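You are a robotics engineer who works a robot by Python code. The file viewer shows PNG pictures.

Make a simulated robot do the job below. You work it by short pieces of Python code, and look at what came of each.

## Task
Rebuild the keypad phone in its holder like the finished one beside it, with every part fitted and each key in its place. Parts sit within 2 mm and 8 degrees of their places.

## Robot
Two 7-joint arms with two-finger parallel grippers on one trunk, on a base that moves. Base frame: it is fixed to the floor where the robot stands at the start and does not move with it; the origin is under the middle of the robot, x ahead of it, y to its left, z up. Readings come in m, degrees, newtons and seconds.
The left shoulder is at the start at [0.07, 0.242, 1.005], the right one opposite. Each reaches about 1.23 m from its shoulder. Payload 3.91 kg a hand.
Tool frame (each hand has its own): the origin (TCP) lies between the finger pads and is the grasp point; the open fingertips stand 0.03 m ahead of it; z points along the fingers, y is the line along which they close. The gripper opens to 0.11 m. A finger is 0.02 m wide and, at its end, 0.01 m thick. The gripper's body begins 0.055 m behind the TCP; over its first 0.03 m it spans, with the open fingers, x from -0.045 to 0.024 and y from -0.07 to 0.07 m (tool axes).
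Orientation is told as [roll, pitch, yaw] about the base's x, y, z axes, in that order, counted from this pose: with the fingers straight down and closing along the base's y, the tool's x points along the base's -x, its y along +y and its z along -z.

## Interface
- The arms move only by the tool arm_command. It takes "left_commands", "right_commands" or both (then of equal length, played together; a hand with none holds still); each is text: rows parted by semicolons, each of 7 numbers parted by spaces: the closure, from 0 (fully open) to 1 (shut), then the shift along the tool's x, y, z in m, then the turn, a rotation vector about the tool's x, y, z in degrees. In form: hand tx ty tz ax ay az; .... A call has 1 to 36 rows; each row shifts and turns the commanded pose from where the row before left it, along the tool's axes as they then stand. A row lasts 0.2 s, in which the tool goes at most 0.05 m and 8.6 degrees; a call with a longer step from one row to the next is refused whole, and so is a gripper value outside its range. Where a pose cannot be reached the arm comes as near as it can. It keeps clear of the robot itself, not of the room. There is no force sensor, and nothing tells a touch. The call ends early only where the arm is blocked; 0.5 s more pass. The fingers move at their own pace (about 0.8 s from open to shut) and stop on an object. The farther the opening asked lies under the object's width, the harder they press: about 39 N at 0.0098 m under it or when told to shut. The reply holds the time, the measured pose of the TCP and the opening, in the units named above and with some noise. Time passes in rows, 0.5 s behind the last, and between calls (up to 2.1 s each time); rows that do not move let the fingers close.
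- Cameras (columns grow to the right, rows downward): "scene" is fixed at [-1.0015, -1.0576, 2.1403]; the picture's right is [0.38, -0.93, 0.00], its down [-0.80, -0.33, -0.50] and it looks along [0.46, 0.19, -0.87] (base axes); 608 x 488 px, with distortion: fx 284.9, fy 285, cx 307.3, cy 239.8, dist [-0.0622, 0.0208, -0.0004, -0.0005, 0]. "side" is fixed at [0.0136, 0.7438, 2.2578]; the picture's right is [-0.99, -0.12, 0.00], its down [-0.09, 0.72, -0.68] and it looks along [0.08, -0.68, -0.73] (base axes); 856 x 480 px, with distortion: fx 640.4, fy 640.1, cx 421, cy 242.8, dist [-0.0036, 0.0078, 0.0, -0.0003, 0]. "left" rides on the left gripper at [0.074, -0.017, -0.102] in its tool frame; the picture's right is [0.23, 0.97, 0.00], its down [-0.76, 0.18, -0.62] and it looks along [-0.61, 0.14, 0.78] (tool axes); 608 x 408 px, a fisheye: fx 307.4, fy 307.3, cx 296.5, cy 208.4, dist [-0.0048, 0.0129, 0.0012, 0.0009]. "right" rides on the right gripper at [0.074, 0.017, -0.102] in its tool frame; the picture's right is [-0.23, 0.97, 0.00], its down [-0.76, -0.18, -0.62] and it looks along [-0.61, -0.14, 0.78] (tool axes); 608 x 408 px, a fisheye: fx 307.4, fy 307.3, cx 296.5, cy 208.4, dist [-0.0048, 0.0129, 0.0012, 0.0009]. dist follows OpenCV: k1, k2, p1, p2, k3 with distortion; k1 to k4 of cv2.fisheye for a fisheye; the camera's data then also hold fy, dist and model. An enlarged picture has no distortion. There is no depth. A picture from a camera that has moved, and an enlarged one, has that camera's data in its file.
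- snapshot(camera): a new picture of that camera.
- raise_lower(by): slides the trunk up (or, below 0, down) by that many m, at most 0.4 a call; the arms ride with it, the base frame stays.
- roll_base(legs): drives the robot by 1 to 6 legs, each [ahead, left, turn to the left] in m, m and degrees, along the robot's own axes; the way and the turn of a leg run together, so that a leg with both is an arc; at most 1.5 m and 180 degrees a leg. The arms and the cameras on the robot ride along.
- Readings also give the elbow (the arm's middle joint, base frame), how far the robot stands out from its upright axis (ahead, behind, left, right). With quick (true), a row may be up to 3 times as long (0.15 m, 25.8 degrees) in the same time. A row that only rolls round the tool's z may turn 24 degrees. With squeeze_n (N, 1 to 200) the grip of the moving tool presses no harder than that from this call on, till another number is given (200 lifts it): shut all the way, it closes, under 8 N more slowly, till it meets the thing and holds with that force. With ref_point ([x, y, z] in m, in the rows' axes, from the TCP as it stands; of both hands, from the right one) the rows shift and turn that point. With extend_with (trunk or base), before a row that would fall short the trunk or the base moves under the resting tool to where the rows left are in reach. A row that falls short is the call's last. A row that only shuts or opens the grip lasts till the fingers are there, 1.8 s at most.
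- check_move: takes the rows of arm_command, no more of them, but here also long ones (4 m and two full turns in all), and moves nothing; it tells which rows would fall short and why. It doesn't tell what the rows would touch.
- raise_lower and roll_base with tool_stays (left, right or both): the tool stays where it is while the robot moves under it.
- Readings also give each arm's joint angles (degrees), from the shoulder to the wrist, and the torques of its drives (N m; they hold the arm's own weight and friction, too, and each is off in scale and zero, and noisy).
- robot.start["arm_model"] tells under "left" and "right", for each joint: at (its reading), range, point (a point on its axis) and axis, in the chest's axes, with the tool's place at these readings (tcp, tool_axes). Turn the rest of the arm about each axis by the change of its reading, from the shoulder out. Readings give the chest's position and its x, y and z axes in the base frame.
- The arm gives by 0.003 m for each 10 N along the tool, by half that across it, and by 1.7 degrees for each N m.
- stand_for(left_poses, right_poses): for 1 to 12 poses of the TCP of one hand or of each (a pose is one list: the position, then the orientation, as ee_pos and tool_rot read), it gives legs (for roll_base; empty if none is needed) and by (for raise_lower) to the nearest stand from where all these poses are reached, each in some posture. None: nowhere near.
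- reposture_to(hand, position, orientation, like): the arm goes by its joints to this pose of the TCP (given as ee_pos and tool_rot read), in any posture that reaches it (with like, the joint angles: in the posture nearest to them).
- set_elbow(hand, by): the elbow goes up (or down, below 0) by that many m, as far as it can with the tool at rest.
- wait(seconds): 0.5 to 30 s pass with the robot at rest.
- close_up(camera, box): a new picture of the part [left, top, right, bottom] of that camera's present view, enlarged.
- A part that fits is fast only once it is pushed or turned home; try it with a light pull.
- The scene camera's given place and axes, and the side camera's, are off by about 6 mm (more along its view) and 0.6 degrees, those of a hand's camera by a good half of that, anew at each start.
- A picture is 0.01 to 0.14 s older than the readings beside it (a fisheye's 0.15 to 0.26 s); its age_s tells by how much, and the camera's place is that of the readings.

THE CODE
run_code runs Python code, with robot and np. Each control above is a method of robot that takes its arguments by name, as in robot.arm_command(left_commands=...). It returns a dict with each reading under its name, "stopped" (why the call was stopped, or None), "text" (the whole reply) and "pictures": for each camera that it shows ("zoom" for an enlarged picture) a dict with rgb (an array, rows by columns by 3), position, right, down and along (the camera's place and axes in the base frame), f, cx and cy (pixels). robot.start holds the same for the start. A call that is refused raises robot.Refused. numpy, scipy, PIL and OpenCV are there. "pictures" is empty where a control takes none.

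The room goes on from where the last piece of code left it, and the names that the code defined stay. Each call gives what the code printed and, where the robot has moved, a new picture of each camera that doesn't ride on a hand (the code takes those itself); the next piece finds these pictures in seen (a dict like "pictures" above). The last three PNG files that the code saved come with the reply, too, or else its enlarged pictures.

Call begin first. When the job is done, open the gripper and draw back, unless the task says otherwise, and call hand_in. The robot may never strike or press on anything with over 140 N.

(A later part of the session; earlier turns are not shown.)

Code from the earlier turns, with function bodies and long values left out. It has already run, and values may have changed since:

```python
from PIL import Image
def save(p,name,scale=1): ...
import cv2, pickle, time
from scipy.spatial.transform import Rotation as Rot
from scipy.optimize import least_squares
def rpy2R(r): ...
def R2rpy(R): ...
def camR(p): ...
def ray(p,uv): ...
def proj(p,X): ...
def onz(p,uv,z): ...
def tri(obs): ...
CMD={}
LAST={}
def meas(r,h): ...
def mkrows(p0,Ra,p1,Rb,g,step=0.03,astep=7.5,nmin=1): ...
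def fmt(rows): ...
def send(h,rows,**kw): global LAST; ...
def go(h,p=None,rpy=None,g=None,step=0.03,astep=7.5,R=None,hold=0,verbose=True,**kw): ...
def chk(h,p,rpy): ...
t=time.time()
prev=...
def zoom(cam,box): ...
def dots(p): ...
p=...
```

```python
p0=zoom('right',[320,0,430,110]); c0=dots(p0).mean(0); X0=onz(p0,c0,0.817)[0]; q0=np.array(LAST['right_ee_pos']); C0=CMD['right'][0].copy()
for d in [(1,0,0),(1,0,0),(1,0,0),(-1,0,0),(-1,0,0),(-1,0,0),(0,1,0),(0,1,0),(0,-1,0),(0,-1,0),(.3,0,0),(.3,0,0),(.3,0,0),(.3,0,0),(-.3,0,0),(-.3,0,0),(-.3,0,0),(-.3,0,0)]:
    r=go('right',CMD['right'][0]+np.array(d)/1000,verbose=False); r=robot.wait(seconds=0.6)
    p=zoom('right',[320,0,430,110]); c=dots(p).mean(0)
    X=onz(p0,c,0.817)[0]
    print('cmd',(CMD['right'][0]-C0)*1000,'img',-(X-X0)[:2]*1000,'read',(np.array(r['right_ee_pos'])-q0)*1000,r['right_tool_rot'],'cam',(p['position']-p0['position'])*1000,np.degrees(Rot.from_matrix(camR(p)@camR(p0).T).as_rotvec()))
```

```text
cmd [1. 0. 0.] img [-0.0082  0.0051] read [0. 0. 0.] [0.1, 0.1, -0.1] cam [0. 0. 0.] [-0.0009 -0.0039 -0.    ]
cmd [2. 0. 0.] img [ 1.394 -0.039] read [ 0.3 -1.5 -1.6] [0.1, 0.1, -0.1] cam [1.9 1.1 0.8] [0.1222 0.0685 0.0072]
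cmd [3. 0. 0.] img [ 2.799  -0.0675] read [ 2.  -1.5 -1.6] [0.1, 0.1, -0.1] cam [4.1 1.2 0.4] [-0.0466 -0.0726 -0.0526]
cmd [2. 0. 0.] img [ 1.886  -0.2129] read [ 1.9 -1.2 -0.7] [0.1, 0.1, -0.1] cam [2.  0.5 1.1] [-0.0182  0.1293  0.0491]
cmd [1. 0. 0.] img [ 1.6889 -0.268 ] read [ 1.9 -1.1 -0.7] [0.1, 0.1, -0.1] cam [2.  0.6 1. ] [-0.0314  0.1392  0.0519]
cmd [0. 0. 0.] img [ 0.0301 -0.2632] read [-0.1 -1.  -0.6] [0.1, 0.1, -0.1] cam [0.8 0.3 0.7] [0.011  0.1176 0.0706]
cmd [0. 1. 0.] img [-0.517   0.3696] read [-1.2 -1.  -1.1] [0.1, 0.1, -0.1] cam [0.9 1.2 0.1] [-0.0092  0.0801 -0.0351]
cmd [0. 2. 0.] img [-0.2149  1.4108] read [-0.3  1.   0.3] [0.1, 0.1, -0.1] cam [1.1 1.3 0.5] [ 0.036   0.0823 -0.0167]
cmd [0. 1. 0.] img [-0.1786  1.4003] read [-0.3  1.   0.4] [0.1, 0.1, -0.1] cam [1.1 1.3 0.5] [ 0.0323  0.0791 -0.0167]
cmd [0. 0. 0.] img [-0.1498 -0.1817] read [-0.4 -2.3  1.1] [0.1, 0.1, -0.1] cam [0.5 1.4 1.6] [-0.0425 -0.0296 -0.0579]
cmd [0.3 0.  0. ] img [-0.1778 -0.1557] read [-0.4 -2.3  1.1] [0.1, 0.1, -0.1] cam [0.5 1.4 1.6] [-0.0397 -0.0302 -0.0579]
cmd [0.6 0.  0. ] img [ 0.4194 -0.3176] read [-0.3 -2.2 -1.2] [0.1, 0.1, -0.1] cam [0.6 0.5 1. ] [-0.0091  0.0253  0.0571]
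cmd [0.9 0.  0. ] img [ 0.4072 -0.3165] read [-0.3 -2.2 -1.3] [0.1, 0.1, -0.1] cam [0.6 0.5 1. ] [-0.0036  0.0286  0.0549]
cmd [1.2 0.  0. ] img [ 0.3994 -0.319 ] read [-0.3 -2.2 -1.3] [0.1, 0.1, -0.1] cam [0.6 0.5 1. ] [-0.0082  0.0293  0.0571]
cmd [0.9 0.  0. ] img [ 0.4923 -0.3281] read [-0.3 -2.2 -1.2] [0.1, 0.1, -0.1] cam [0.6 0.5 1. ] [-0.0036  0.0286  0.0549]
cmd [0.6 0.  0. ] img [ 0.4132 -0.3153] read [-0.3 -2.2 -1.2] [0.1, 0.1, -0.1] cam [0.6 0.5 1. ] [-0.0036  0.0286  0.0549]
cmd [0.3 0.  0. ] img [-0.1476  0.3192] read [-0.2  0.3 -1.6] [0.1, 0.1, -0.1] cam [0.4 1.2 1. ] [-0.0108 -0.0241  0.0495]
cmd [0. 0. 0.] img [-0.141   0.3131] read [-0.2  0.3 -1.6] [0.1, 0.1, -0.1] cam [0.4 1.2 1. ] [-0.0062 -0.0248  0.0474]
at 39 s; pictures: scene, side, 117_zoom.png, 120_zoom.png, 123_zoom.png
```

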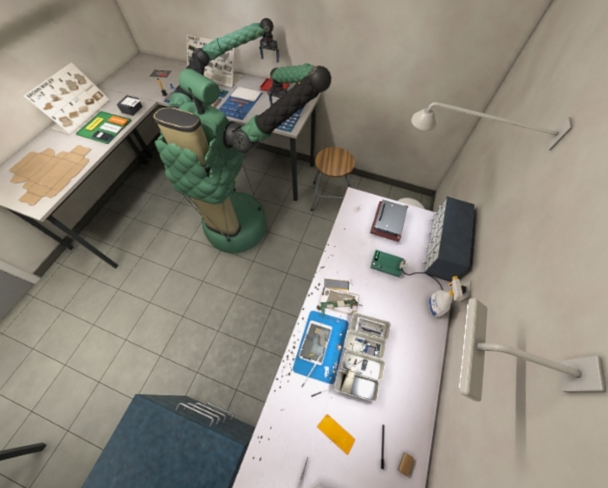

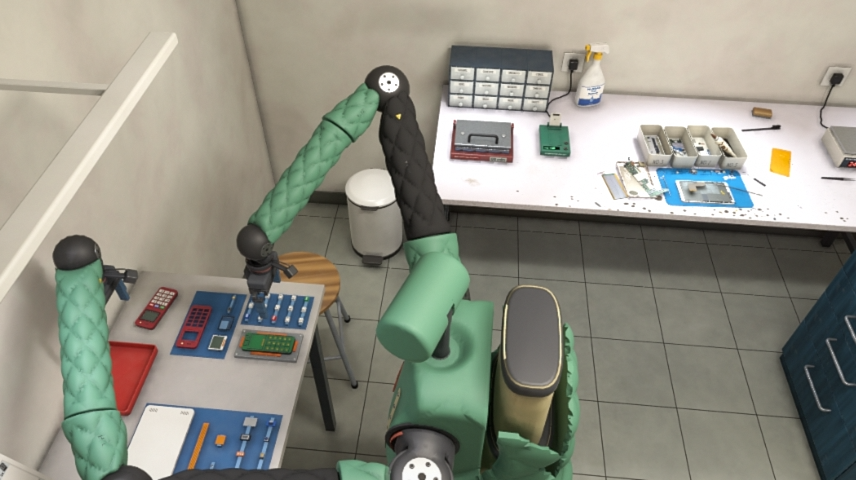

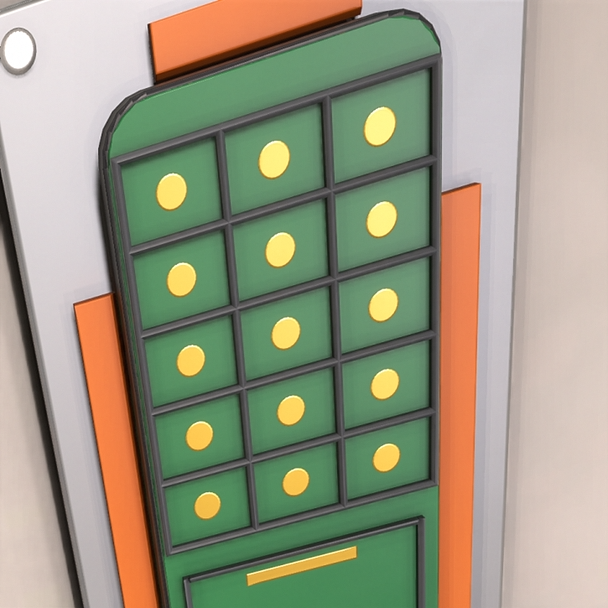

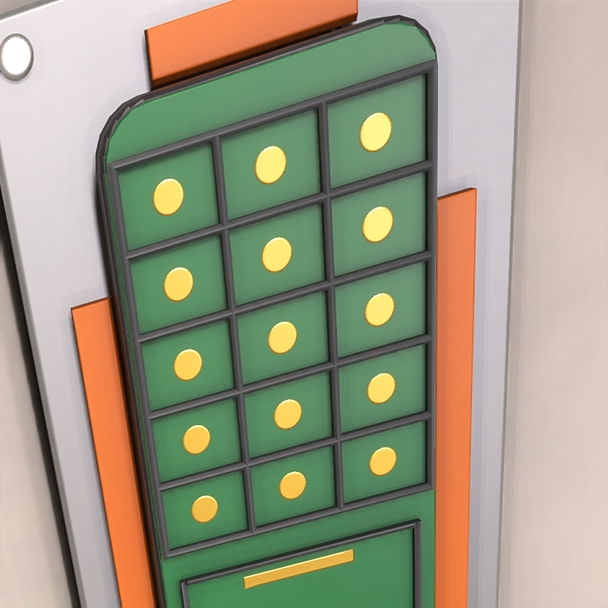

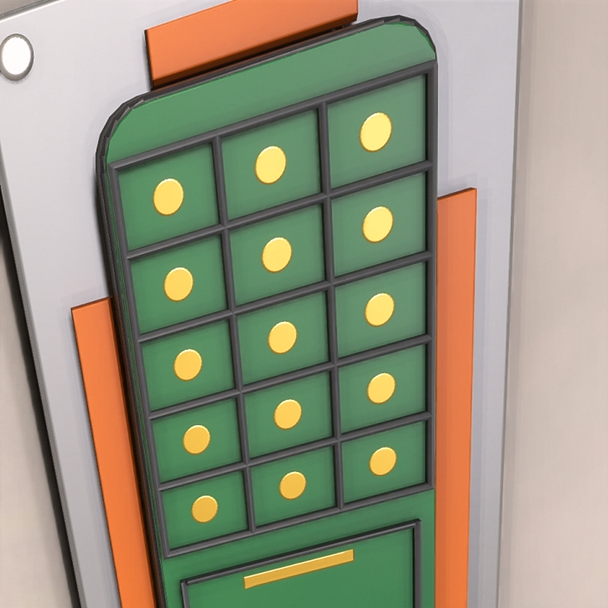

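```python
def boxat(cam,X,half,snap=None):
    s=snap or robot.snapshot(camera=cam)['pictures'][cam]
    u=proj(s,X); c=(u.min(0)+u.max(0))/2
    W,H=s['rgb'].shape[1],s['rgb'].shape[0]
    c=np.clip(c,[half,half],[W-half,H-half])
    return [c[0]-half,c[1]-half,c[0]+half,c[1]+half]
def look(cam,X,half=55):
    return zoom(cam,boxat(cam,X,half))
def mosaic(ims,name,cols=2,size=None):
    ims=[np.array(i['rgb'] if isinstance(i,dict) else i).astype(np.uint8) for i in ims]
    if size: ims=[cv2.resize(i,(size,int(size*i.shape[0]/i.shape[1])),interpolation=cv2.INTER_AREA if i.shape[1]>size else cv2.INTER_CUBIC) for i in ims]
    h=max(i.shape[0] for i in ims);w=max(i.shape[1] for i in ims);rows=(len(ims)+cols-1)//cols
    M=np.zeros((h*rows,w*cols,3),np.uint8)
    for k,i in enumerate(ims): M[k//cols*h:k//cols*h+i.shape[0],k%cols*w:k%cols*w+i.shape[1]]=i
    Image.fromarray(M).save(name)
CAL=[]
KP=np.array([0.505,-0.179,0.817])
for pos,rpy in [([0.50,-0.18,0.90],[0,0,0]),([0.46,-0.20,0.90],[0,0,0]),([0.50,-0.18,0.90],[0,0,-45]),([0.505,-0.18,0.90],[0,0,-90]),([0.505,-0.18,0.87],[0,0,-90]),([0.505,-0.18,0.90],[0,0,0]),([0.505,-0.18,0.90],[0,0,45]),([0.505,-0.18,0.90],[0,0,90]),([0.505,-0.18,0.87],[0,0,90])]:
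    c=chk('right',pos,rpy)
    if 'every row' not in c: print(pos,rpy,c); continue
    r=go('right',pos,rpy); r=robot.wait(seconds=0.5)
    p=look('right',KP,85)
    CAL.append(dict(p=p,cmd=CMD['right'],r={k:v for k,v in r.items() if k!='pictures'})); print(len(dots(p)),r['right_joint angles'],r['chest position'])
mosaic([c['p'] for c in CAL],'a.png',3,420)
```

```text
right t=40.1 err mm [-2.2  2.1  0.6] pos [ 0.4978 -0.1779  0.9006] rot [0.0, 0.1, -0.1] w 0.1099
15 [-36.2, 136.4, 43.6, 139.3, 112.8, -61.8, 74.4] [0.0092, -0.0003, 1.0044]
right t=41.4 err mm [-2.   1.9  1.1] pos [ 0.458  -0.1981  0.9011] rot [0.1, 0.0, -0.1] w 0.1099
15 [-33.1, 132.5, 42.1, 144.3, 111.8, -62.9, 75.8] [0.0087, -0.0032, 1.0046]
right t=43.5 err mm [-1.6  3.6  1.1] pos [ 0.4984 -0.1764  0.9011] rot [0.0, 0.4, -45.0] w 0.1099
15 [-37.4, 135.6, 44.9, 139.2, 112.2, -62.8, 119.7] [0.0094, -0.0015, 1.0049]
right t=45.5 err mm [-1.1  1.8  1.4] pos [ 0.5039 -0.1782  0.9014] rot [0.0, 0.2, -89.9] w 0.1099
15 [-35.5, 137.3, 42.3, 138.7, 113.2, -60.6, 163.3] [0.0093, -0.0014, 1.0048]
right t=46.7 err mm [-0.2  2.6  0.4] pos [ 0.5048 -0.1774  0.8704] rot [-0.1, 0.1, -89.7] w 0.1099
15 [-38.0, 138.3, 40.8, 139.4, 109.3, -58.1, 165.5] [0.0097, -0.0017, 1.0044]
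right t=49.9 err mm [-0.8  1.5  2.2] pos [ 0.5042 -0.1785  0.9022] rot [0.1, 0.0, 0.2] w 0.1099
15 [-43.3, 132.1, 51.9, 138.6, 109.8, -68.5, 76.7] [0.0106, -0.0019, 1.0041]
right t=52.0 err mm [-0.6  2.   1.7] pos [ 0.5044 -0.178   0.9017] rot [0.2, 0.1, 45.0] w 0.1099
15 [-47.5, 130.3, 56.5, 138.5, 108.4, -71.8, 33.1] [0.0093, -0.0009, 1.0029]
right t=54.1 err mm [-1.   1.6  1.7] pos [ 0.504  -0.1784  0.9017] rot [-0.1, -0.2, 89.9] w 0.1099
15 [-48.5, 129.8, 57.6, 138.7, 107.9, -72.5, -11.5] [0.0093, -0.0009, 1.0028]
right t=55.2 err mm [-1.2  1.4  1. ] pos [ 0.5038 -0.1786  0.871 ] rot [-0.1, -0.2, 89.8] w 0.1099
15 [-50.3, 130.4, 55.3, 139.3, 104.2, -70.2, -10.3] [0.0098, -0.0016, 1.0044]
at 56 s; pictures: scene, side, a.png
```

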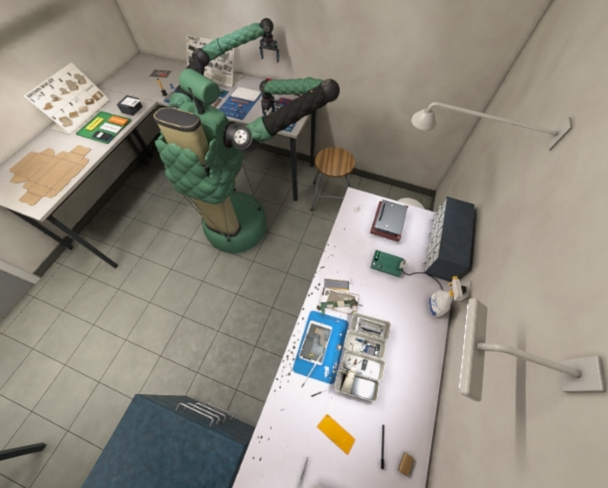

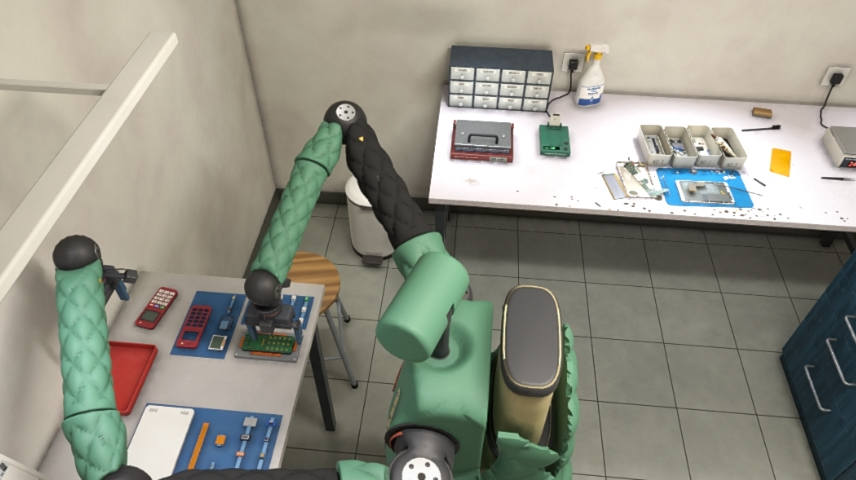

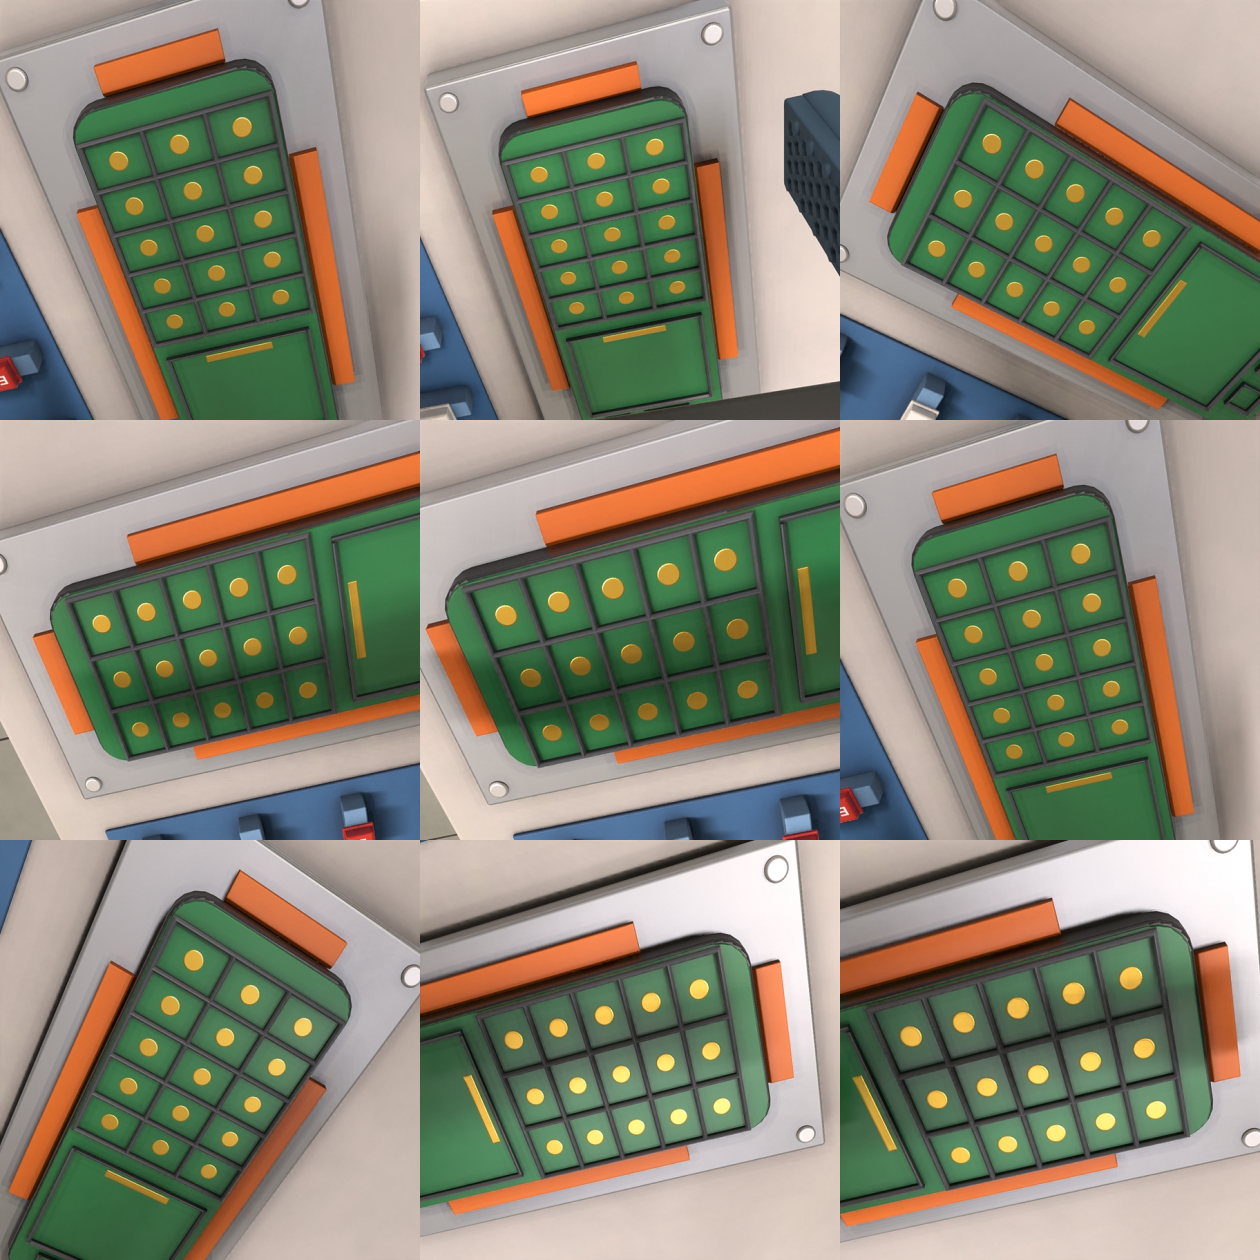

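```python
def grid(g):
    x,y,z,yaw,px,py=g
    P=np.array([[(i-2)*px,(j-1)*py,0] for i in range(5) for j in range(3)])
    return P@Rot.from_euler('z',yaw).as_matrix().T+[x,y,z]
def dots2(p):
    # subpixel centroids
    c=dots(p); return c
def withpose(p,pos,R):
    q=dict(p); q['position']=np.array(pos); q['right'],q['down'],q['along']=R.T; return q
def orth(R):
    u,s,vt=np.linalg.svd(R); return u@vt
def corr(p,e):
    R=orth(camR(p)); return withpose(p,p['position']+R@e[:3],R@Rot.from_rotvec(e[3:6]).as_matrix())
for c in CAL:
    d=dots(c['p']); X=onz(c['p'],d,0.817); Xc=X-X.mean(0)
    o=np.argsort(Xc[:,0]); o=np.concatenate([o[3*i:3*i+3][np.argsort(Xc[o[3*i:3*i+3],1])] for i in range(5)])
    c['uv']=d[o]; print(X.mean(0)*1000,(X[o][12]-X[o][0])*250,(X[o][2]-X[o][0])*500)
    P,R=meas(c['r'],'right'); print('   mount',R.T@(c['p']['position']-P)*1000, np.degrees(Rot.from_matrix(R.T@orth(camR(c['p']))).as_rotvec()))
def res(x):
    g=x[:6];e=x[6:12];out=[]
    for k,c in enumerate(CAL):
        v=x[12+6*k:18+6*k]
        q=corr(corr(c['p'],v),e)
        out+=list(((proj(q,grid(g))-c['uv'])/0.25).ravel())+list(v[:3]/0.0005)+list(v[3:]/np.radians(0.07))
    return np.r_[out,e[:3]/0.003,e[3:]/np.radians(0.4)]
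x0=np.r_[0.505,-0.179,0.817,0,0.014,0.018,np.zeros(6+6*len(CAL))]
s=least_squares(res,x0,x_scale=0.001); x=s.x
cov=np.linalg.inv(s.jac.T@s.jac); sd=np.sqrt(np.diag(cov))
print(x[:6]*1000,sd[:6]*1000,np.degrees(x[3])); print(x[6:9]*1000,np.degrees(x[9:12]),sd[6:9]*1000,np.degrees(sd[9:12])); print(np.sqrt(np.mean(s.fun**2)))
print(np.c_[x[12:].reshape(-1,6)[:,:3]*1000,np.degrees(x[12:].reshape(-1,6)[:,3:])])
```

```text
[ 505.5386 -180.5671  817.    ] [13.2785  0.3979  0.    ] [-0.5276 17.4026  0.    ]
   mount [  73.6075   18.0479 -100.8403] [-27.3014 -34.447   98.6909]
[ 509.1704 -181.465   817.    ] [13.4997  0.4122  0.    ] [-0.5382 17.6881  0.    ]
   mount [  73.1106   17.1535 -103.5428] [-27.386  -34.5085  98.6805]
[ 505.6646 -182.2365  817.    ] [13.4736  0.3992  0.    ] [-0.5089 17.6383  0.    ]
   mount [  72.1682   16.7584 -102.6235] [-27.4465 -34.4675  98.6945]
[ 504.1953 -180.2406  817.    ] [13.4578  0.376   0.    ] [-0.4722 17.5324  0.    ]
   mount [  74.7927   18.2599 -101.8395] [-27.4953 -34.4731  98.8121]
[ 504.8138 -180.9252  817.    ] [13.4291  0.3841  0.    ] [-0.5077 17.4894  0.    ]
   mount [  72.6834   18.0799 -101.3733] [-27.4493 -34.3817  98.8332]
[ 507.4118 -182.013   817.    ] [13.4907  0.4064  0.    ] [-0.5402 17.6462  0.    ]
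   mount [  73.5      17.678  -101.9693] [-27.5303 -34.5337  98.6806]
[ 507.3532 -180.8761  817.    ] [13.4912  0.3843  0.    ] [-0.4961 17.6193  0.    ]
   mount [  74.0618   17.9171 -101.909 ] [-27.3537 -34.623   98.7348]
[ 507.7221 -179.5797  817.    ] [13.4137  0.3766  0.    ] [-0.4248 17.5954  0.    ]
   mount [  73.7066   16.8647 -101.3875] [-27.403  -34.4255  98.777 ]
[ 508.2022 -178.2578  817.    ] [13.5307  0.4175  0.    ] [-0.4581 17.7558  0.    ]
   mount [  73.2993   15.6645 -102.284 ] [-27.3698 -34.2424  98.7309]
[ 506.0163 -180.0572  820.9853   32.36     13.1505   17.2006] [0.2138 0.2075 3.3714 5.9513 0.1135 0.1484] 1.854091078793324
[0.7201 0.4093 0.4318] [ 0.0052  0.2188 -0.1097] [0.5234 1.9518 2.3881] [0.0508 0.215  0.2685]
0.6488025938426059
[[-0.6392  1.3831 -1.1114 -0.1114 -0.0449  0.0183]
 [ 0.0791 -1.0363  0.3765  0.0241 -0.0526  0.0561]
 [ 0.2086 -0.4029  0.2221  0.018  -0.011  -0.0028]
 [ 0.2966  0.298   0.3463 -0.0355  0.0318 -0.0194]
 [-0.1988  0.3194 -0.8448 -0.0655 -0.026  -0.0134]
 [ 0.2158 -0.5553  0.3129  0.0419 -0.03    0.0467]
 [-0.0535  0.0979  0.7414 -0.0181  0.0024  0.0027]
 [-0.0924  0.3847  0.0295  0.053   0.0941 -0.0938]
 [ 0.2066 -0.4801 -0.0657  0.0937  0.0429  0.0022]]
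at 56 s; pictures: none, as the robot has not moved
```

```python
def addcal(pos,rpy,half=85):
    c=chk('right',pos,rpy)
    if 'every row' not in c: print(pos,rpy,c); return
    r=go('right',pos,rpy,verbose=False); r=robot.wait(seconds=0.5)
    p=look('right',KP,half); d=dots(p)
    print(pos,rpy,len(d),r['right_joint angles'])
    if len(d)!=15: return p
    X=onz(p,d,0.82); Xc=X-X.mean(0)
    o=np.argsort(Xc[:,0]); o=np.concatenate([o[3*i:3*i+3][np.argsort(Xc[o[3*i:3*i+3],1])] for i in range(5)])
    CAL.append(dict(p=p,cmd=CMD['right'],r={k:v for k,v in r.items() if k!='pictures'},uv=d[o])); return p
ps=[]
for pos,rpy in [([0.505,-0.18,0.91],[0,0,90]),([0.505,-0.23,0.91],[25,0,90]),([0.505,-0.16,0.91],[-25,0,90]),([0.505,-0.21,0.91],[0,25,90]),([0.505,-0.15,0.91],[0,-25,90]),([0.505,-0.25,0.90],[0,0,90]),([0.505,-0.18,0.98],[0,0,90]),([0.56,-0.22,0.90],[0,0,90]),([0.45,-0.22,0.90],[0,0,90]),
   ([0.50,-0.18,0.92],[0,0,0]),([0.53,-0.18,0.91],[0,25,0]),([0.48,-0.18,0.91],[0,-25,0]),([0.50,-0.20,0.91],[25,0,0]),([0.50,-0.16,0.91],[-25,0,0]),([0.50,-0.18,0.92],[0,0,0])]:
    p=addcal(pos,rpy); 
    if p is not None: ps.append(p)
x0=np.r_[0.505,-0.179,0.817,0,0.014,0.018,np.zeros(6+6*len(CAL))]
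s=least_squares(res,x0,x_scale=0.001); x=s.x
cov=np.linalg.inv(s.jac.T@s.jac); sd=np.sqrt(np.diag(cov))
print(x[:6]*1000,sd[:6]*1000,np.degrees(x[3])); print(x[6:9]*1000,np.degrees(x[9:12]),sd[6:9]*1000,np.degrees(sd[9:12])); print(np.sqrt(np.mean(s.fun**2)))
print(np.c_[x[12:].reshape(-1,6)[:,:3]*1000,np.degrees(x[12:].reshape(-1,6)[:,3:])])
mosaic(ps,'a.png',5,250)
```

```text
[0.505, -0.18, 0.91] [0, 0, 90] 15 [-47.5, 129.7, 57.9, 138.4, 109.1, -73.0, -12.1]
[0.505, -0.23, 0.91] [25, 0, 90] 15 [-48.6, 127.4, 52.8, 129.7, 129.9, -84.1, -27.8]
[0.505, -0.16, 0.91] [-25, 0, 90] right hand would fall short: row 3 (row 3: joint 4 at its end (1 is at the shoulder); short by 0.011 m and 8.0 degrees; the last pose is in reach with the trunk moved by -0.1 m; with extend_with the robot looks for a place from which the rows are in reach)
[0.505, -0.21, 0.91] [0, 25, 90] 15 [-44.4, 139.8, 52.7, 137.7, 106.8, -88.3, -7.8]
[0.505, -0.15, 0.91] [0, -25, 90] 13 [-48.2, 122.6, 55.8, 139.4, 114.3, -52.0, -20.2]
[0.505, -0.25, 0.9] [0, 0, 90] 15 [-40.0, 122.7, 47.3, 139.2, 107.7, -73.2, -20.4]
[0.505, -0.18, 0.98] [0, 0, 90] 15 [-36.7, 131.4, 55.0, 135.8, 119.3, -74.0, -17.6]
[0.56, -0.22, 0.9] [0, 0, 90] 12 [-43.6, 129.3, 49.0, 132.6, 109.3, -70.6, -21.6]
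[0.45, -0.22, 0.9] [0, 0, 90] right hand would fall short: row 2 (row 2: joint 4 at its end (1 is at the shoulder); short by 0.007 m and 0.0 degrees; the last pose is in reach with the trunk moved by -0.05 m; with extend_with the robot looks for a place from which the rows are in reach)
[0.5, -0.18, 0.92] [0, 0, 0] 15 [-35.0, 135.7, 45.2, 138.6, 115.3, -64.0, 73.2]
[0.53, -0.18, 0.91] [0, 25, 0] 15 [-44.2, 138.4, 46.6, 126.0, 136.1, -76.4, 58.5]
[0.48, -0.18, 0.91] [0, -25, 0] right hand would fall short: row 3 (row 3: joint 4 at its end (1 is at the shoulder); short by 0.013 m and 12.0 degrees; the last pose is in reach with the trunk moved by -0.15 m; with extend_with the robot looks for a place from which the rows are in reach)
[0.5, -0.2, 0.91] [25, 0, 0] 15 [-39.2, 117.9, 45.8, 139.7, 117.9, -53.2, 61.8]
[0.5, -0.16, 0.91] [-25, 0, 0] 15 [-45.1, 146.5, 55.1, 136.3, 110.6, -85.8, 86.4]
[0.5, -0.18, 0.92] [0, 0, 0] 15 [-46.1, 129.5, 58.1, 138.8, 110.4, -73.3, 77.9]
[ 505.5294 -179.7253  820.1967   32.5439   12.998    17.0075] [0.1527 0.1523 0.6376 2.4773 0.0521 0.0682] 1.8646294112231057
[ 0.7998 -0.7501  2.9711] [ 0.017   0.1717 -0.1143] [0.2738 0.3882 0.7672] [0.0368 0.0906 0.1163]
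0.5946696298694941
[[-0.4313  1.1731 -1.1496 -0.094  -0.02    0.0047]
 [ 0.5553 -0.9709  0.5505  0.028  -0.0125  0.0485]
 [ 0.1    -0.6485  0.1751  0.0272 -0.0067 -0.0233]
 [-0.1352  0.2124  0.4808 -0.0414  0.0289 -0.043 ]
 [-0.6708  0.4117 -0.9748 -0.0827 -0.0206 -0.0321]
 [ 0.4055 -0.8141  0.2398  0.0619 -0.006   0.0327]
 [ 0.372   0.0169  0.8429 -0.0122  0.048  -0.0016]
 [ 0.3591  0.5419  0.3791  0.0321  0.1379 -0.098 ]
 [ 0.66   -0.1164  0.0379  0.0651  0.0858 -0.0029]
 [-0.5507 -0.1764 -0.4704  0.0448  0.0061  0.0125]
 [ 0.5061 -0.2783 -0.9213 -0.049  -0.0525  0.0511]
 [-0.3566 -0.1794  0.1858  0.0421 -0.0088 -0.0674]
 [-0.4204  0.3779  0.2265 -0.0338 -0.1253 -0.008 ]
 [ 0.0209 -0.6861 -0.8165  0.1118  0.0092 -0.0079]
 [ 0.5772  0.6842  0.9032 -0.0602  0.0108  0.0591]
 [-0.089  -0.1131  0.1444  0.005   0.0016  0.0256]
 [-0.9728 -0.1958  0.3257  0.0071 -0.0799  0.0149]
 [-0.1846  0.6238  0.2232 -0.0519  0.0048  0.0235]
 [ 0.2813  0.1167 -0.3109  0.0008  0.0043  0.0081]]
at 79 s; pictures: scene, side, a.png
```

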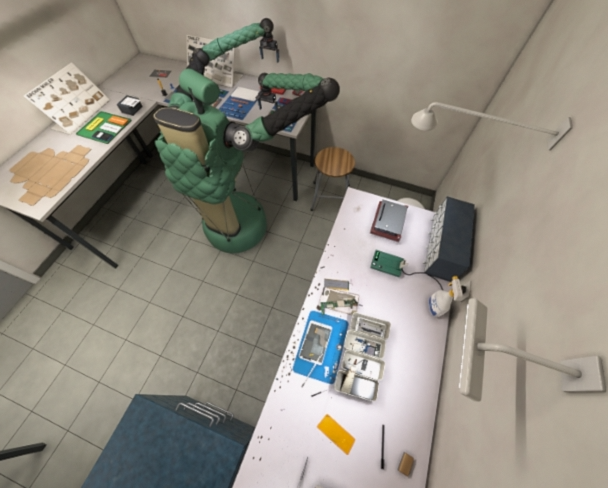

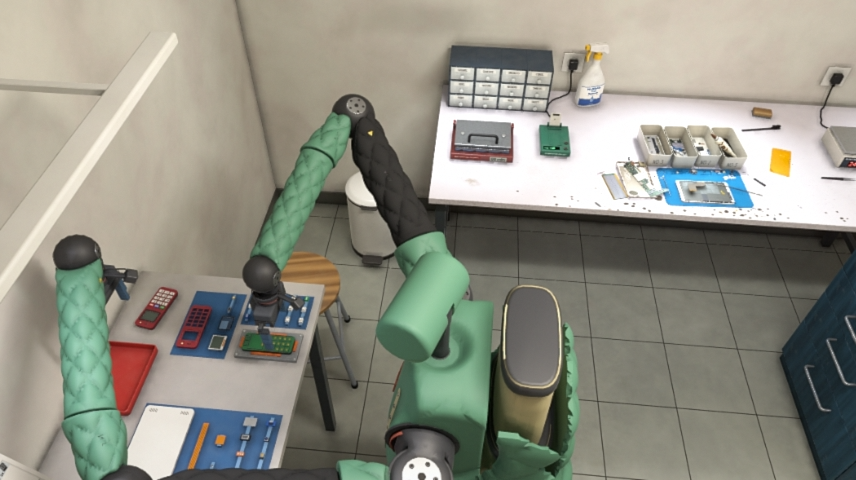

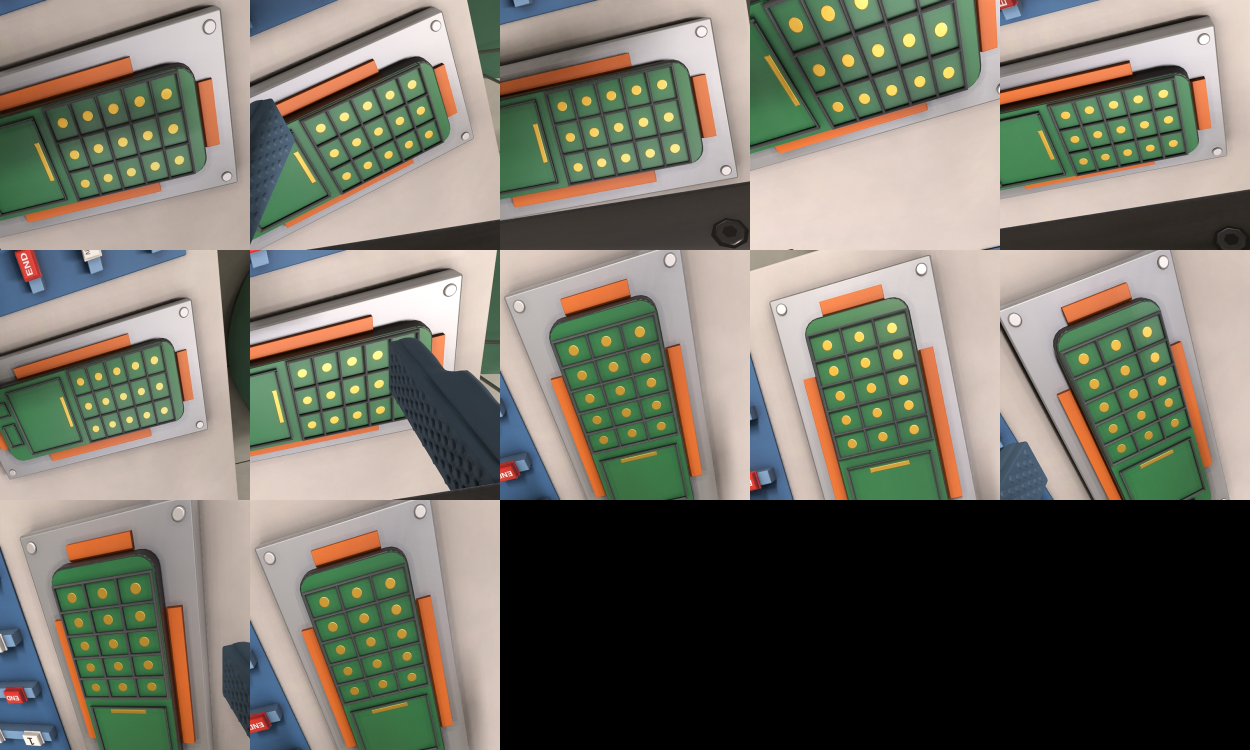

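```python
def res(x):
    g=np.r_[x[:4],0.013,0.017];e=x[6:12];out=[]
    for k,c in enumerate(CAL):
        v=x[12+6*k:18+6*k]
        q=corr(corr(c['p'],v),e)
        out+=list(((proj(q,grid(g))-c['uv'])/0.2).ravel())+list(v[:3]/0.0006)+list(v[3:]/np.radians(0.06))
    return np.r_[out,e[:3]/0.003,e[3:]/np.radians(0.4),x[4:6]]
x[4:6]=0
s=least_squares(res,x,x_scale=0.001); x=s.x
cov=np.linalg.inv(s.jac.T@s.jac); sd=np.sqrt(np.diag(cov))
print(x[:4]*1000,sd[:4]*1000,np.degrees(x[3])); print(x[6:9]*1000,np.degrees(x[9:12]),sd[6:9]*1000,np.degrees(sd[9:12]))
EC={'right':x[6:12].copy()}; G=np.r_[x[:4],0.013,0.017]
# true camera in tool frame
T=[];Q=[]
for k,c in enumerate(CAL):
    q=corr(corr(c['p'],x[12+6*k:18+6*k]),x[6:12]); P,R=meas(c['r'],'right')
    T.append(R.T@(q['position']-P)); Q.append(R.T@camR(q))
    print((q['position']-c['cmd'][0]-c['cmd'][1]@T[0])*1000, np.degrees(Rot.from_matrix(camR(q)@(c['cmd'][1]@Q[0]).T).as_rotvec()))
T=np.array(T);print(T.mean(0)*1000,T.std(0)*1000)
MOUNT={'right':(T.mean(0),orth(np.mean(Q,0)))}
r=robot.roll_base(legs=[[-0.1,0,0]]); print(r['text'])
```

```text
[ 505.558  -179.729   820.2079   32.55  ] [0.1745 0.1728 0.6664 2.1751] 1.864975700759316
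[ 0.7933 -0.7268  2.981 ] [ 0.0196  0.1721 -0.1147] [0.2627 0.4312 0.5426] [0.0301 0.079  0.102 ]
[-1.7945  2.1513  0.9568] [ 0.1001  0.0999 -0.1001]
[-2.1773  1.7879  1.1578] [ 0.1288  0.0655 -0.1401]
[-1.0841  2.086   0.8833] [0.2525 0.1519 0.0352]
[-0.9207  2.4683  0.9345] [ 0.1123 -0.1312  0.1674]
[-2.2906  3.2377  1.0277] [ 0.0611 -0.1336  0.2345]
[-1.2658  2.1343  0.7957] [ 0.1982 -0.0972 -0.0111]
[-0.8239  2.4125  0.5775] [ 0.0984  0.133  -0.2504]
[-1.065   2.2984  0.4603] [ 0.1207  0.0589 -0.0844]
[-0.6649  1.4989  0.6925] [-0.0161  0.1496 -0.0997]
[-0.768   1.6196  0.6439] [ 0.0974  0.0603 -0.1583]
[-1.3865  0.421   0.5407] [ 0.2774  0.0027 -0.364 ]
[-1.2767  1.8553  1.0382] [ 0.1188 -0.1474  0.2405]
[-0.9532  1.4494  0.6856] [ 0.1655  0.1326 -0.1666]
[-0.4703  1.4308  1.2677] [-0.0421  0.284  -0.0405]
[-0.5589  2.4221  0.9758] [ 0.0873  0.1197 -0.1773]
[-0.8362  2.3866  2.0641] [ 0.2984 -0.0285 -0.1068]
[-0.8569  2.704   2.0303] [ 0.169   0.2489 -0.2875]
[-1.3295  3.1255  1.6519] [ 0.1443 -0.2763 -0.268 ]
[-1.8472  2.4043  0.486 ] [ 0.244  -0.3287 -0.259 ]
[ 72.1837  17.8545 -99.2295] [0.6591 0.8215 0.6899]
clock: 80.8
left_ee_pos: [0.7224, -0.0511, 1.0806]
left_tool_rot: [0.0, 0.1, 0.0]
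left_width: 0.1103
left_joint angles: [100.1, 16.8, -74.5, 80.3, -83.5, 109.5, -114.1]
left_joint torques: [39.43, 1.15, 8.02, -2.33, -0.43, 0.27, -0.33]
left_elbow: [0.4888, 0.364, 1.1084]
right_ee_pos: [0.3993, -0.1782, 0.9206]
right_tool_rot: [0.0, 0.0, -0.2]
right_width: 0.1099
right_joint angles: [-46.2, 129.7, 58.1, 138.6, 110.6, -73.5, 77.8]
right_joint torques: [29.46, 4.42, 16.17, -8.44, -0.84, 0.26, 0.33]
right_elbow: [0.2509, -0.6358, 1.2496]
trunk travel left (down, up): [-0.45, 0.49]
robot x, y, heading: [-0.102, 0.0019, -0.2]
stands out: [0.885, 0.27, 0.454, 0.734]
chest position: [-0.0906, -0.003, 1.005]
chest axes: [[1.0, -0.0009, -0.0097], [0.0009, 1.0, 0.0022], [0.0097, -0.0022, 1.0]]
at 81 s; pictures: scene, side
```

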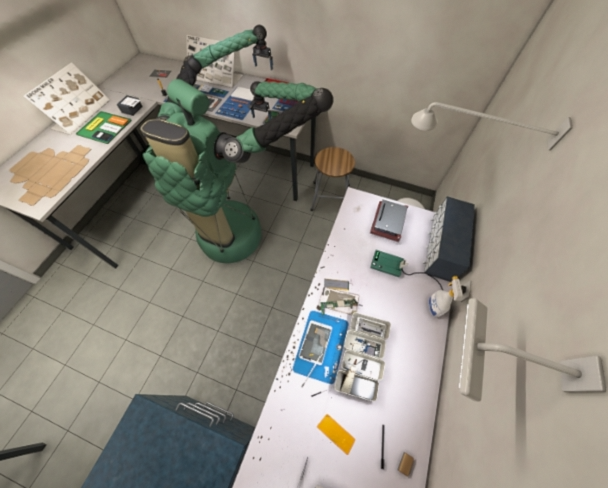

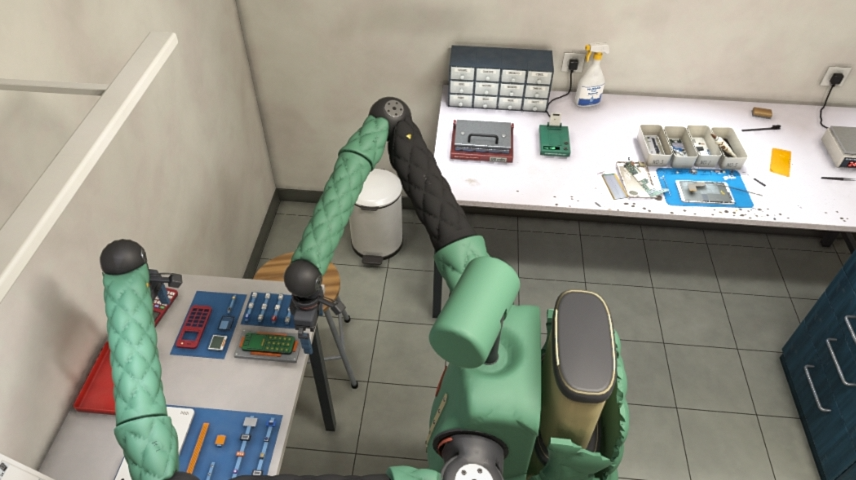

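```python
CMD['left']=(np.array([0.7224,-0.0511,1.0806]),rpy2R([0,0,0]))
CMD['right']=(np.array([0.3993,-0.1782,0.9206]),rpy2R([0,0,-0.15]))
s_=robot.snapshot(camera='left')['pictures']['left']; save(s_,'a.png',1.5)
Robs=Rot.from_euler('x',-60,degrees=True).as_matrix()@rpy2R([0,0,-90]); print(R2rpy(Robs))
print(chk('left',[0.53,-0.03,1.0],R2rpy(Robs)))
print(chk('left',[0.53,-0.03,0.89],R2rpy(Robs)))
print(robot.stand_for(left_poses=[[0.53,-0.03,0.89,*R2rpy(Robs)]])['text'])
p=zoom('scene',[140,25,330,140]); save(p,'b.png',1.5)
```

```text
[ -0. -60. -90.]
left hand would fall short: row 5, 6 (row 5: joint 7 at its end (1 is at the shoulder); short by 0.004 m and 2.0 degrees; another posture of the arm reaches the last pose; with extend_with the robot looks for a place from which the rows are in reach)
left hand would fall short: row 5, 6 (row 5: joint 7 at its end (1 is at the shoulder); short by 0.011 m and 4.0 degrees; another posture of the arm reaches the last pose; with extend_with the robot looks for a place from which the rows are in reach)
legs: []
by: 0.0
at 81 s; pictures: scene, side, a.png, b.png
```

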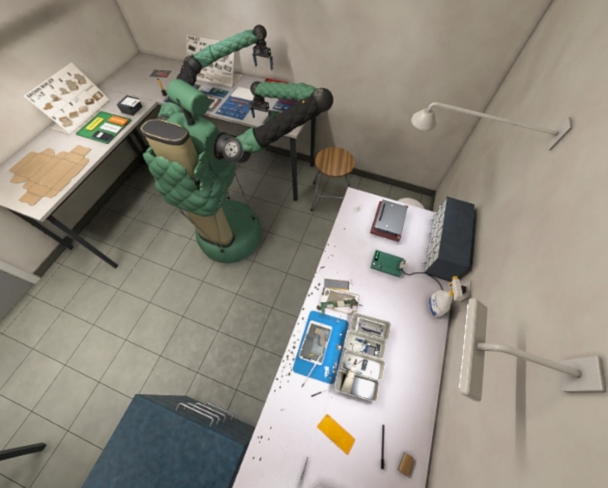

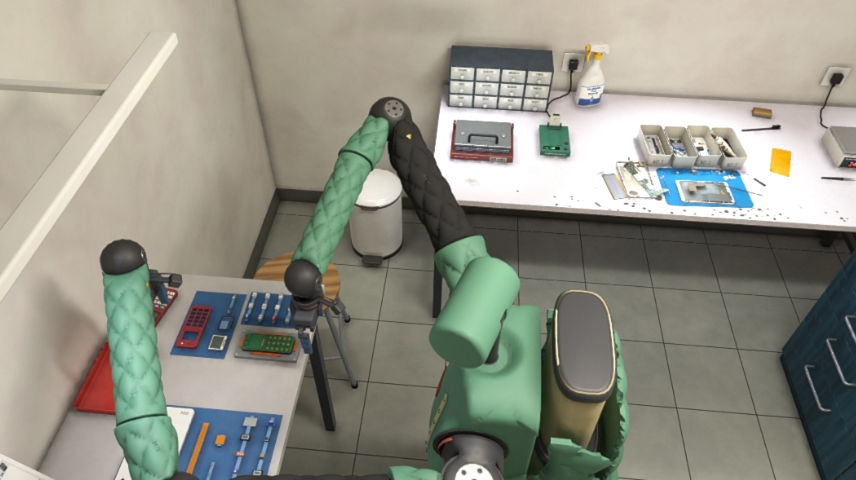

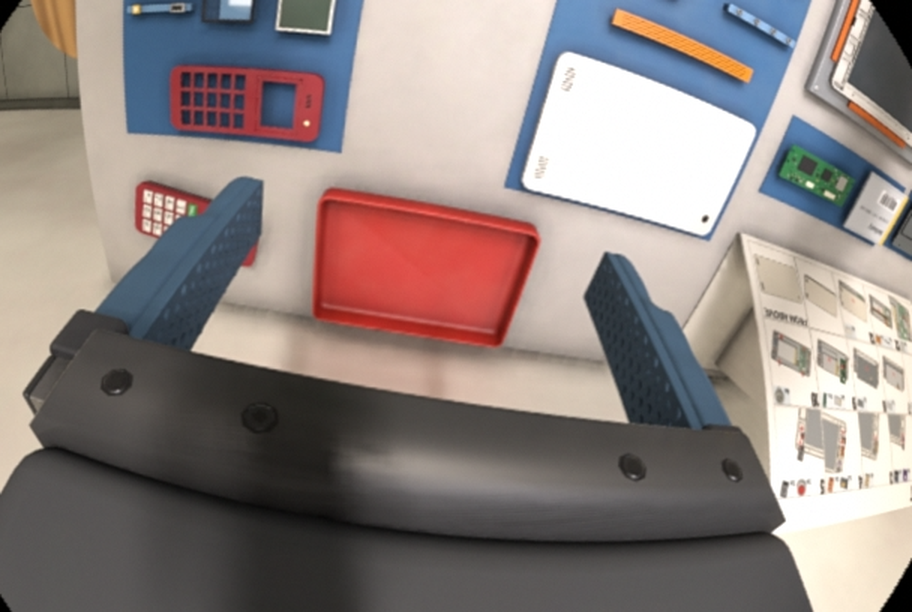

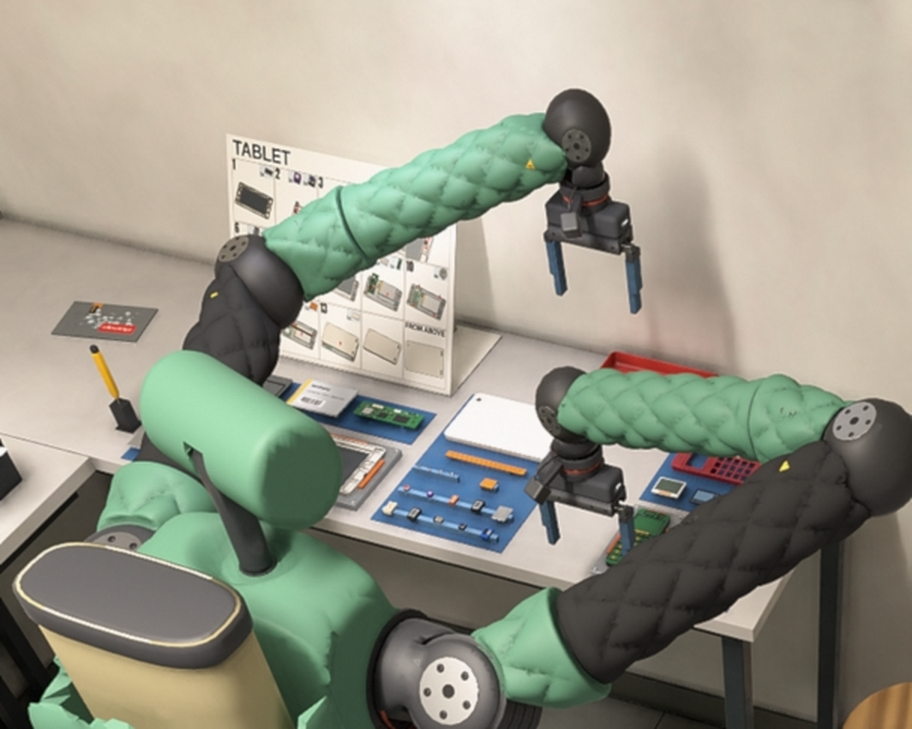

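```python
AM=robot.start['arm_model']
def fk(h,q,chest=None):
    m=AM[h]; R=np.eye(3); t=np.zeros(3); pts=[]
    for i in range(7):
        a=np.array(m['axis'][i]);a=a/np.linalg.norm(a);p=np.array(m['point'][i])
        pts.append(R@p+t)
        Ri=Rot.from_rotvec(a*np.radians(q[i]-m['at'][i])).as_matrix()
        t=t+R@(p-Ri@p); R=R@Ri
    P=R@np.array(m['tcp'])+t; Rt=R@np.array(m['tool_axes']).T
    c=chest or LASTC
    Cp=np.array(c['chest position']);CR=np.array(c['chest axes']).T
    return CR@P+Cp,CR@Rt,np.array(pts)@CR.T+Cp
LASTC=robot.wait(seconds=0.5)
for h in ['left','right']:
    P,R,pts=fk(h,LASTC[h+'_joint angles']); print(P,R2rpy(orth(R)),pts[3],LASTC[h+'_ee_pos'],LASTC[h+'_elbow'])
def ik(h,P,R,q0):
    rg=np.array(AM[h]['range'])
    def f(q):
        p,r_,_=fk(h,q); return np.r_[(p-P)*1000,np.degrees(Rot.from_matrix(orth(r_).T@R).as_rotvec())*3,(q-q0)*0.002]
    s=least_squares(f,np.clip(q0,rg[:,0]+1,rg[:,1]-1),bounds=(rg[:,0],rg[:,1])); return s.x,np.linalg.norm(s.fun[:6])
rng=np.random.default_rng(0); rg=np.array(AM['left']['range'])
for i in range(25):
    q,e=ik('left',np.array([0.53,-0.03,0.89]),Robs,rng.uniform(rg[:,0],rg[:,1]))
    if e<0.5: print(np.round(q),fk('left',q)[2][3],'margin',np.min(np.minimum(q-rg[:,0],rg[:,1]-q)).round())
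```

```text
[ 0.7148 -0.0472  1.0898] [-0.1517 -0.3534 -0.0367] [0.4897 0.3662 1.1068] [0.7221, -0.0505, 1.0824] [0.4905, 0.3662, 1.1093]
[ 0.3908 -0.1752  0.9282] [-0.2936 -0.4556 -0.1292] [ 0.2513 -0.6373  1.2487] [0.3982, -0.1784, 0.9212] [0.2485, -0.6403, 1.2483]
[ 134.   25. -147.  122.   56.   24.   44.] [0.353  0.4523 1.329 ] margin 0.0
[-66. 139.  59. 122. -27.  16. 119.] [0.3709 0.5754 1.161 ] margin 0.0
[ 124.   35. -133.  122. -164.  -15. -101.] [0.3654 0.533  1.2396] margin 0.0
[ 130.   30. -141.  122. -138.  -19. -124.] [0.3595 0.4934 1.2897] margin 6.0
[ 125.   34. -135.  122. -158.  -16. -106.] [0.3644 0.5259 1.2498] margin 6.0
[ 44.  28. -36. 122.  86. -74. -20.] [0.3337 0.4755 0.6753] margin 22.0
[ 120.   38. -129.  122.   -2.   15.   95.] [0.368  0.5515 1.2097] margin 18.0
[-66. 139.  59. 122. -27.  16. 119.] [0.3709 0.5754 1.161 ] margin 0.0
[ 34.   9. -19. 122.  75. -96. -23.] [0.2993 0.3168 0.5798] margin 19.0
[ 33.   7. -18. 122.  74. -99. -24.] [0.2944 0.2933 0.5727] margin 16.0
[ 123.   36. -132.  122.   10.   15.   85.] [0.3664 0.5399 1.2291] margin 15.0
[ 131.   28. -143.  122. -133.  -21. -129.] [0.3575 0.4805 1.3032] margin 4.0
[ 129.   30. -141.  122. -140.  -19. -123.] [0.36   0.4961 1.2867] margin 6.0
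[  33.    5.  -17.  122.   73. -100.  -25.] [0.292  0.2816 0.5698] margin 15.0
[ 106.   44. -111.  122.  -48.   21.  137.] [0.3726 0.5952 1.1019] margin 22.0
at 81 s; pictures: scene, side
```

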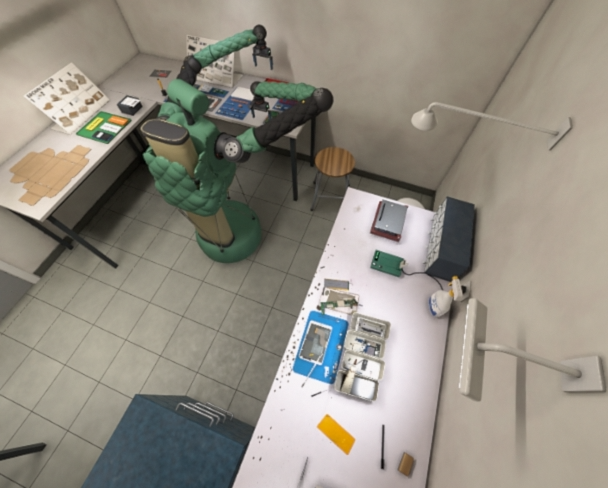

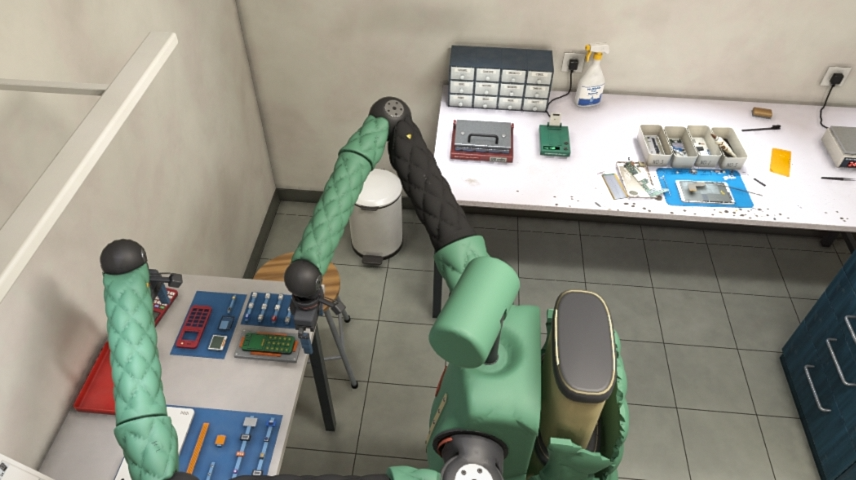

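```python
go('right',[0.50,-0.30,0.92],[0,0,0])
r=go('left',[0.58,0.0,1.06],[0,0,0]); print(r['left_joint angles'],r['left_elbow'])
r=go('left',None,[0,0,100],astep=20); r=go('left',None,[0,0,190],astep=20); print(r['left_joint angles'],r['left_elbow'])
print(chk('left',[0.53,0.0,1.03],R2rpy(Robs)))
```

```text
right t=83.0 err mm [ 0.6 -0.5  1.6] pos [ 0.5006 -0.3005  0.9216] rot [0.1, 0.1, -0.2] w 0.1099
left t=85.2 err mm [-1.1  2.   1. ] pos [0.5789 0.002  1.061 ] rot [0.1, 0.1, -0.1] w 0.1103
[107.6, 29.4, -83.5, 105.1, -71.3, 100.2, -101.7] [0.4363, 0.4745, 1.1553]
left t=86.8 err mm [-0.9  0.9  1.4] pos [0.5791 0.0009 1.0614] rot [0.3, -0.2, 99.9] w 0.1103
left t=88.2 err mm [-1.   0.8  2.8] pos [0.579  0.0008 1.0628] rot [-0.4, -0.1, -170.0] w 0.1103
[126.0, 28.0, -106.1, 104.9, -59.4, 84.5, 81.0] [0.3748, 0.4637, 1.2864]
every row is in reach
at 88 s; pictures: scene, side
```

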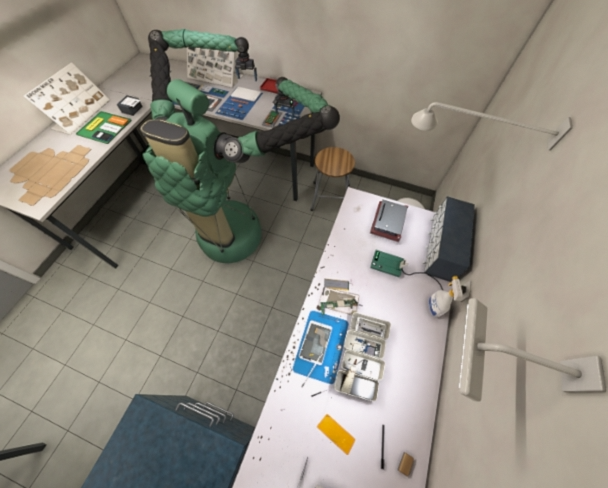

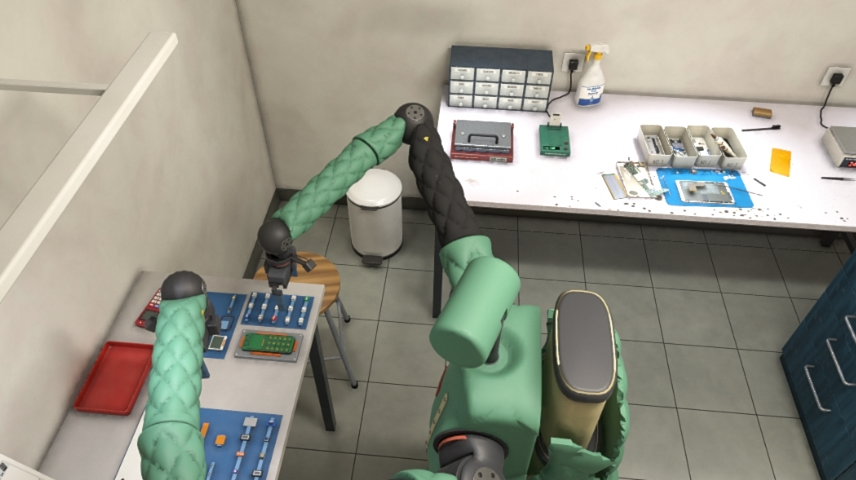

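```python
r=go('left',[0.53,0.0,1.03],R=Robs); print(r['left_joint angles'],r['left_elbow'])
r=go('left',[0.53,-0.03,0.94]); print(r['left_joint angles'],r['left_elbow'])
robot.wait(seconds=0.5)
s_=robot.snapshot(camera='left')['pictures']['left']; save(s_,'a.png',1.5); print(s_['position'])
p=zoom('scene',[160,40,330,140]); save(p,'b.png',1.5)
```

```text
left t=91.2 err mm [0.  2.2 1.7] pos [0.53   0.0022 1.0317] rot [-0.7, -59.8, -89.6] w 0.1103
[118.8, 48.0, -108.6, 121.9, -35.3, 30.1, 136.4] [0.3192, 0.6205, 1.1828]
left t=92.4 err mm [1.1 2.4 3.9] pos [ 0.5311 -0.0276  0.9439] rot [-0.4, -59.8, -89.9] w 0.1103
[113.6, 44.3, -112.9, 123.0, -39.3, 22.0, 134.0] [0.353, 0.5985, 1.157]
[0.5115 0.0971 0.9297]
at 93 s; pictures: scene, side, a.png, b.png
```

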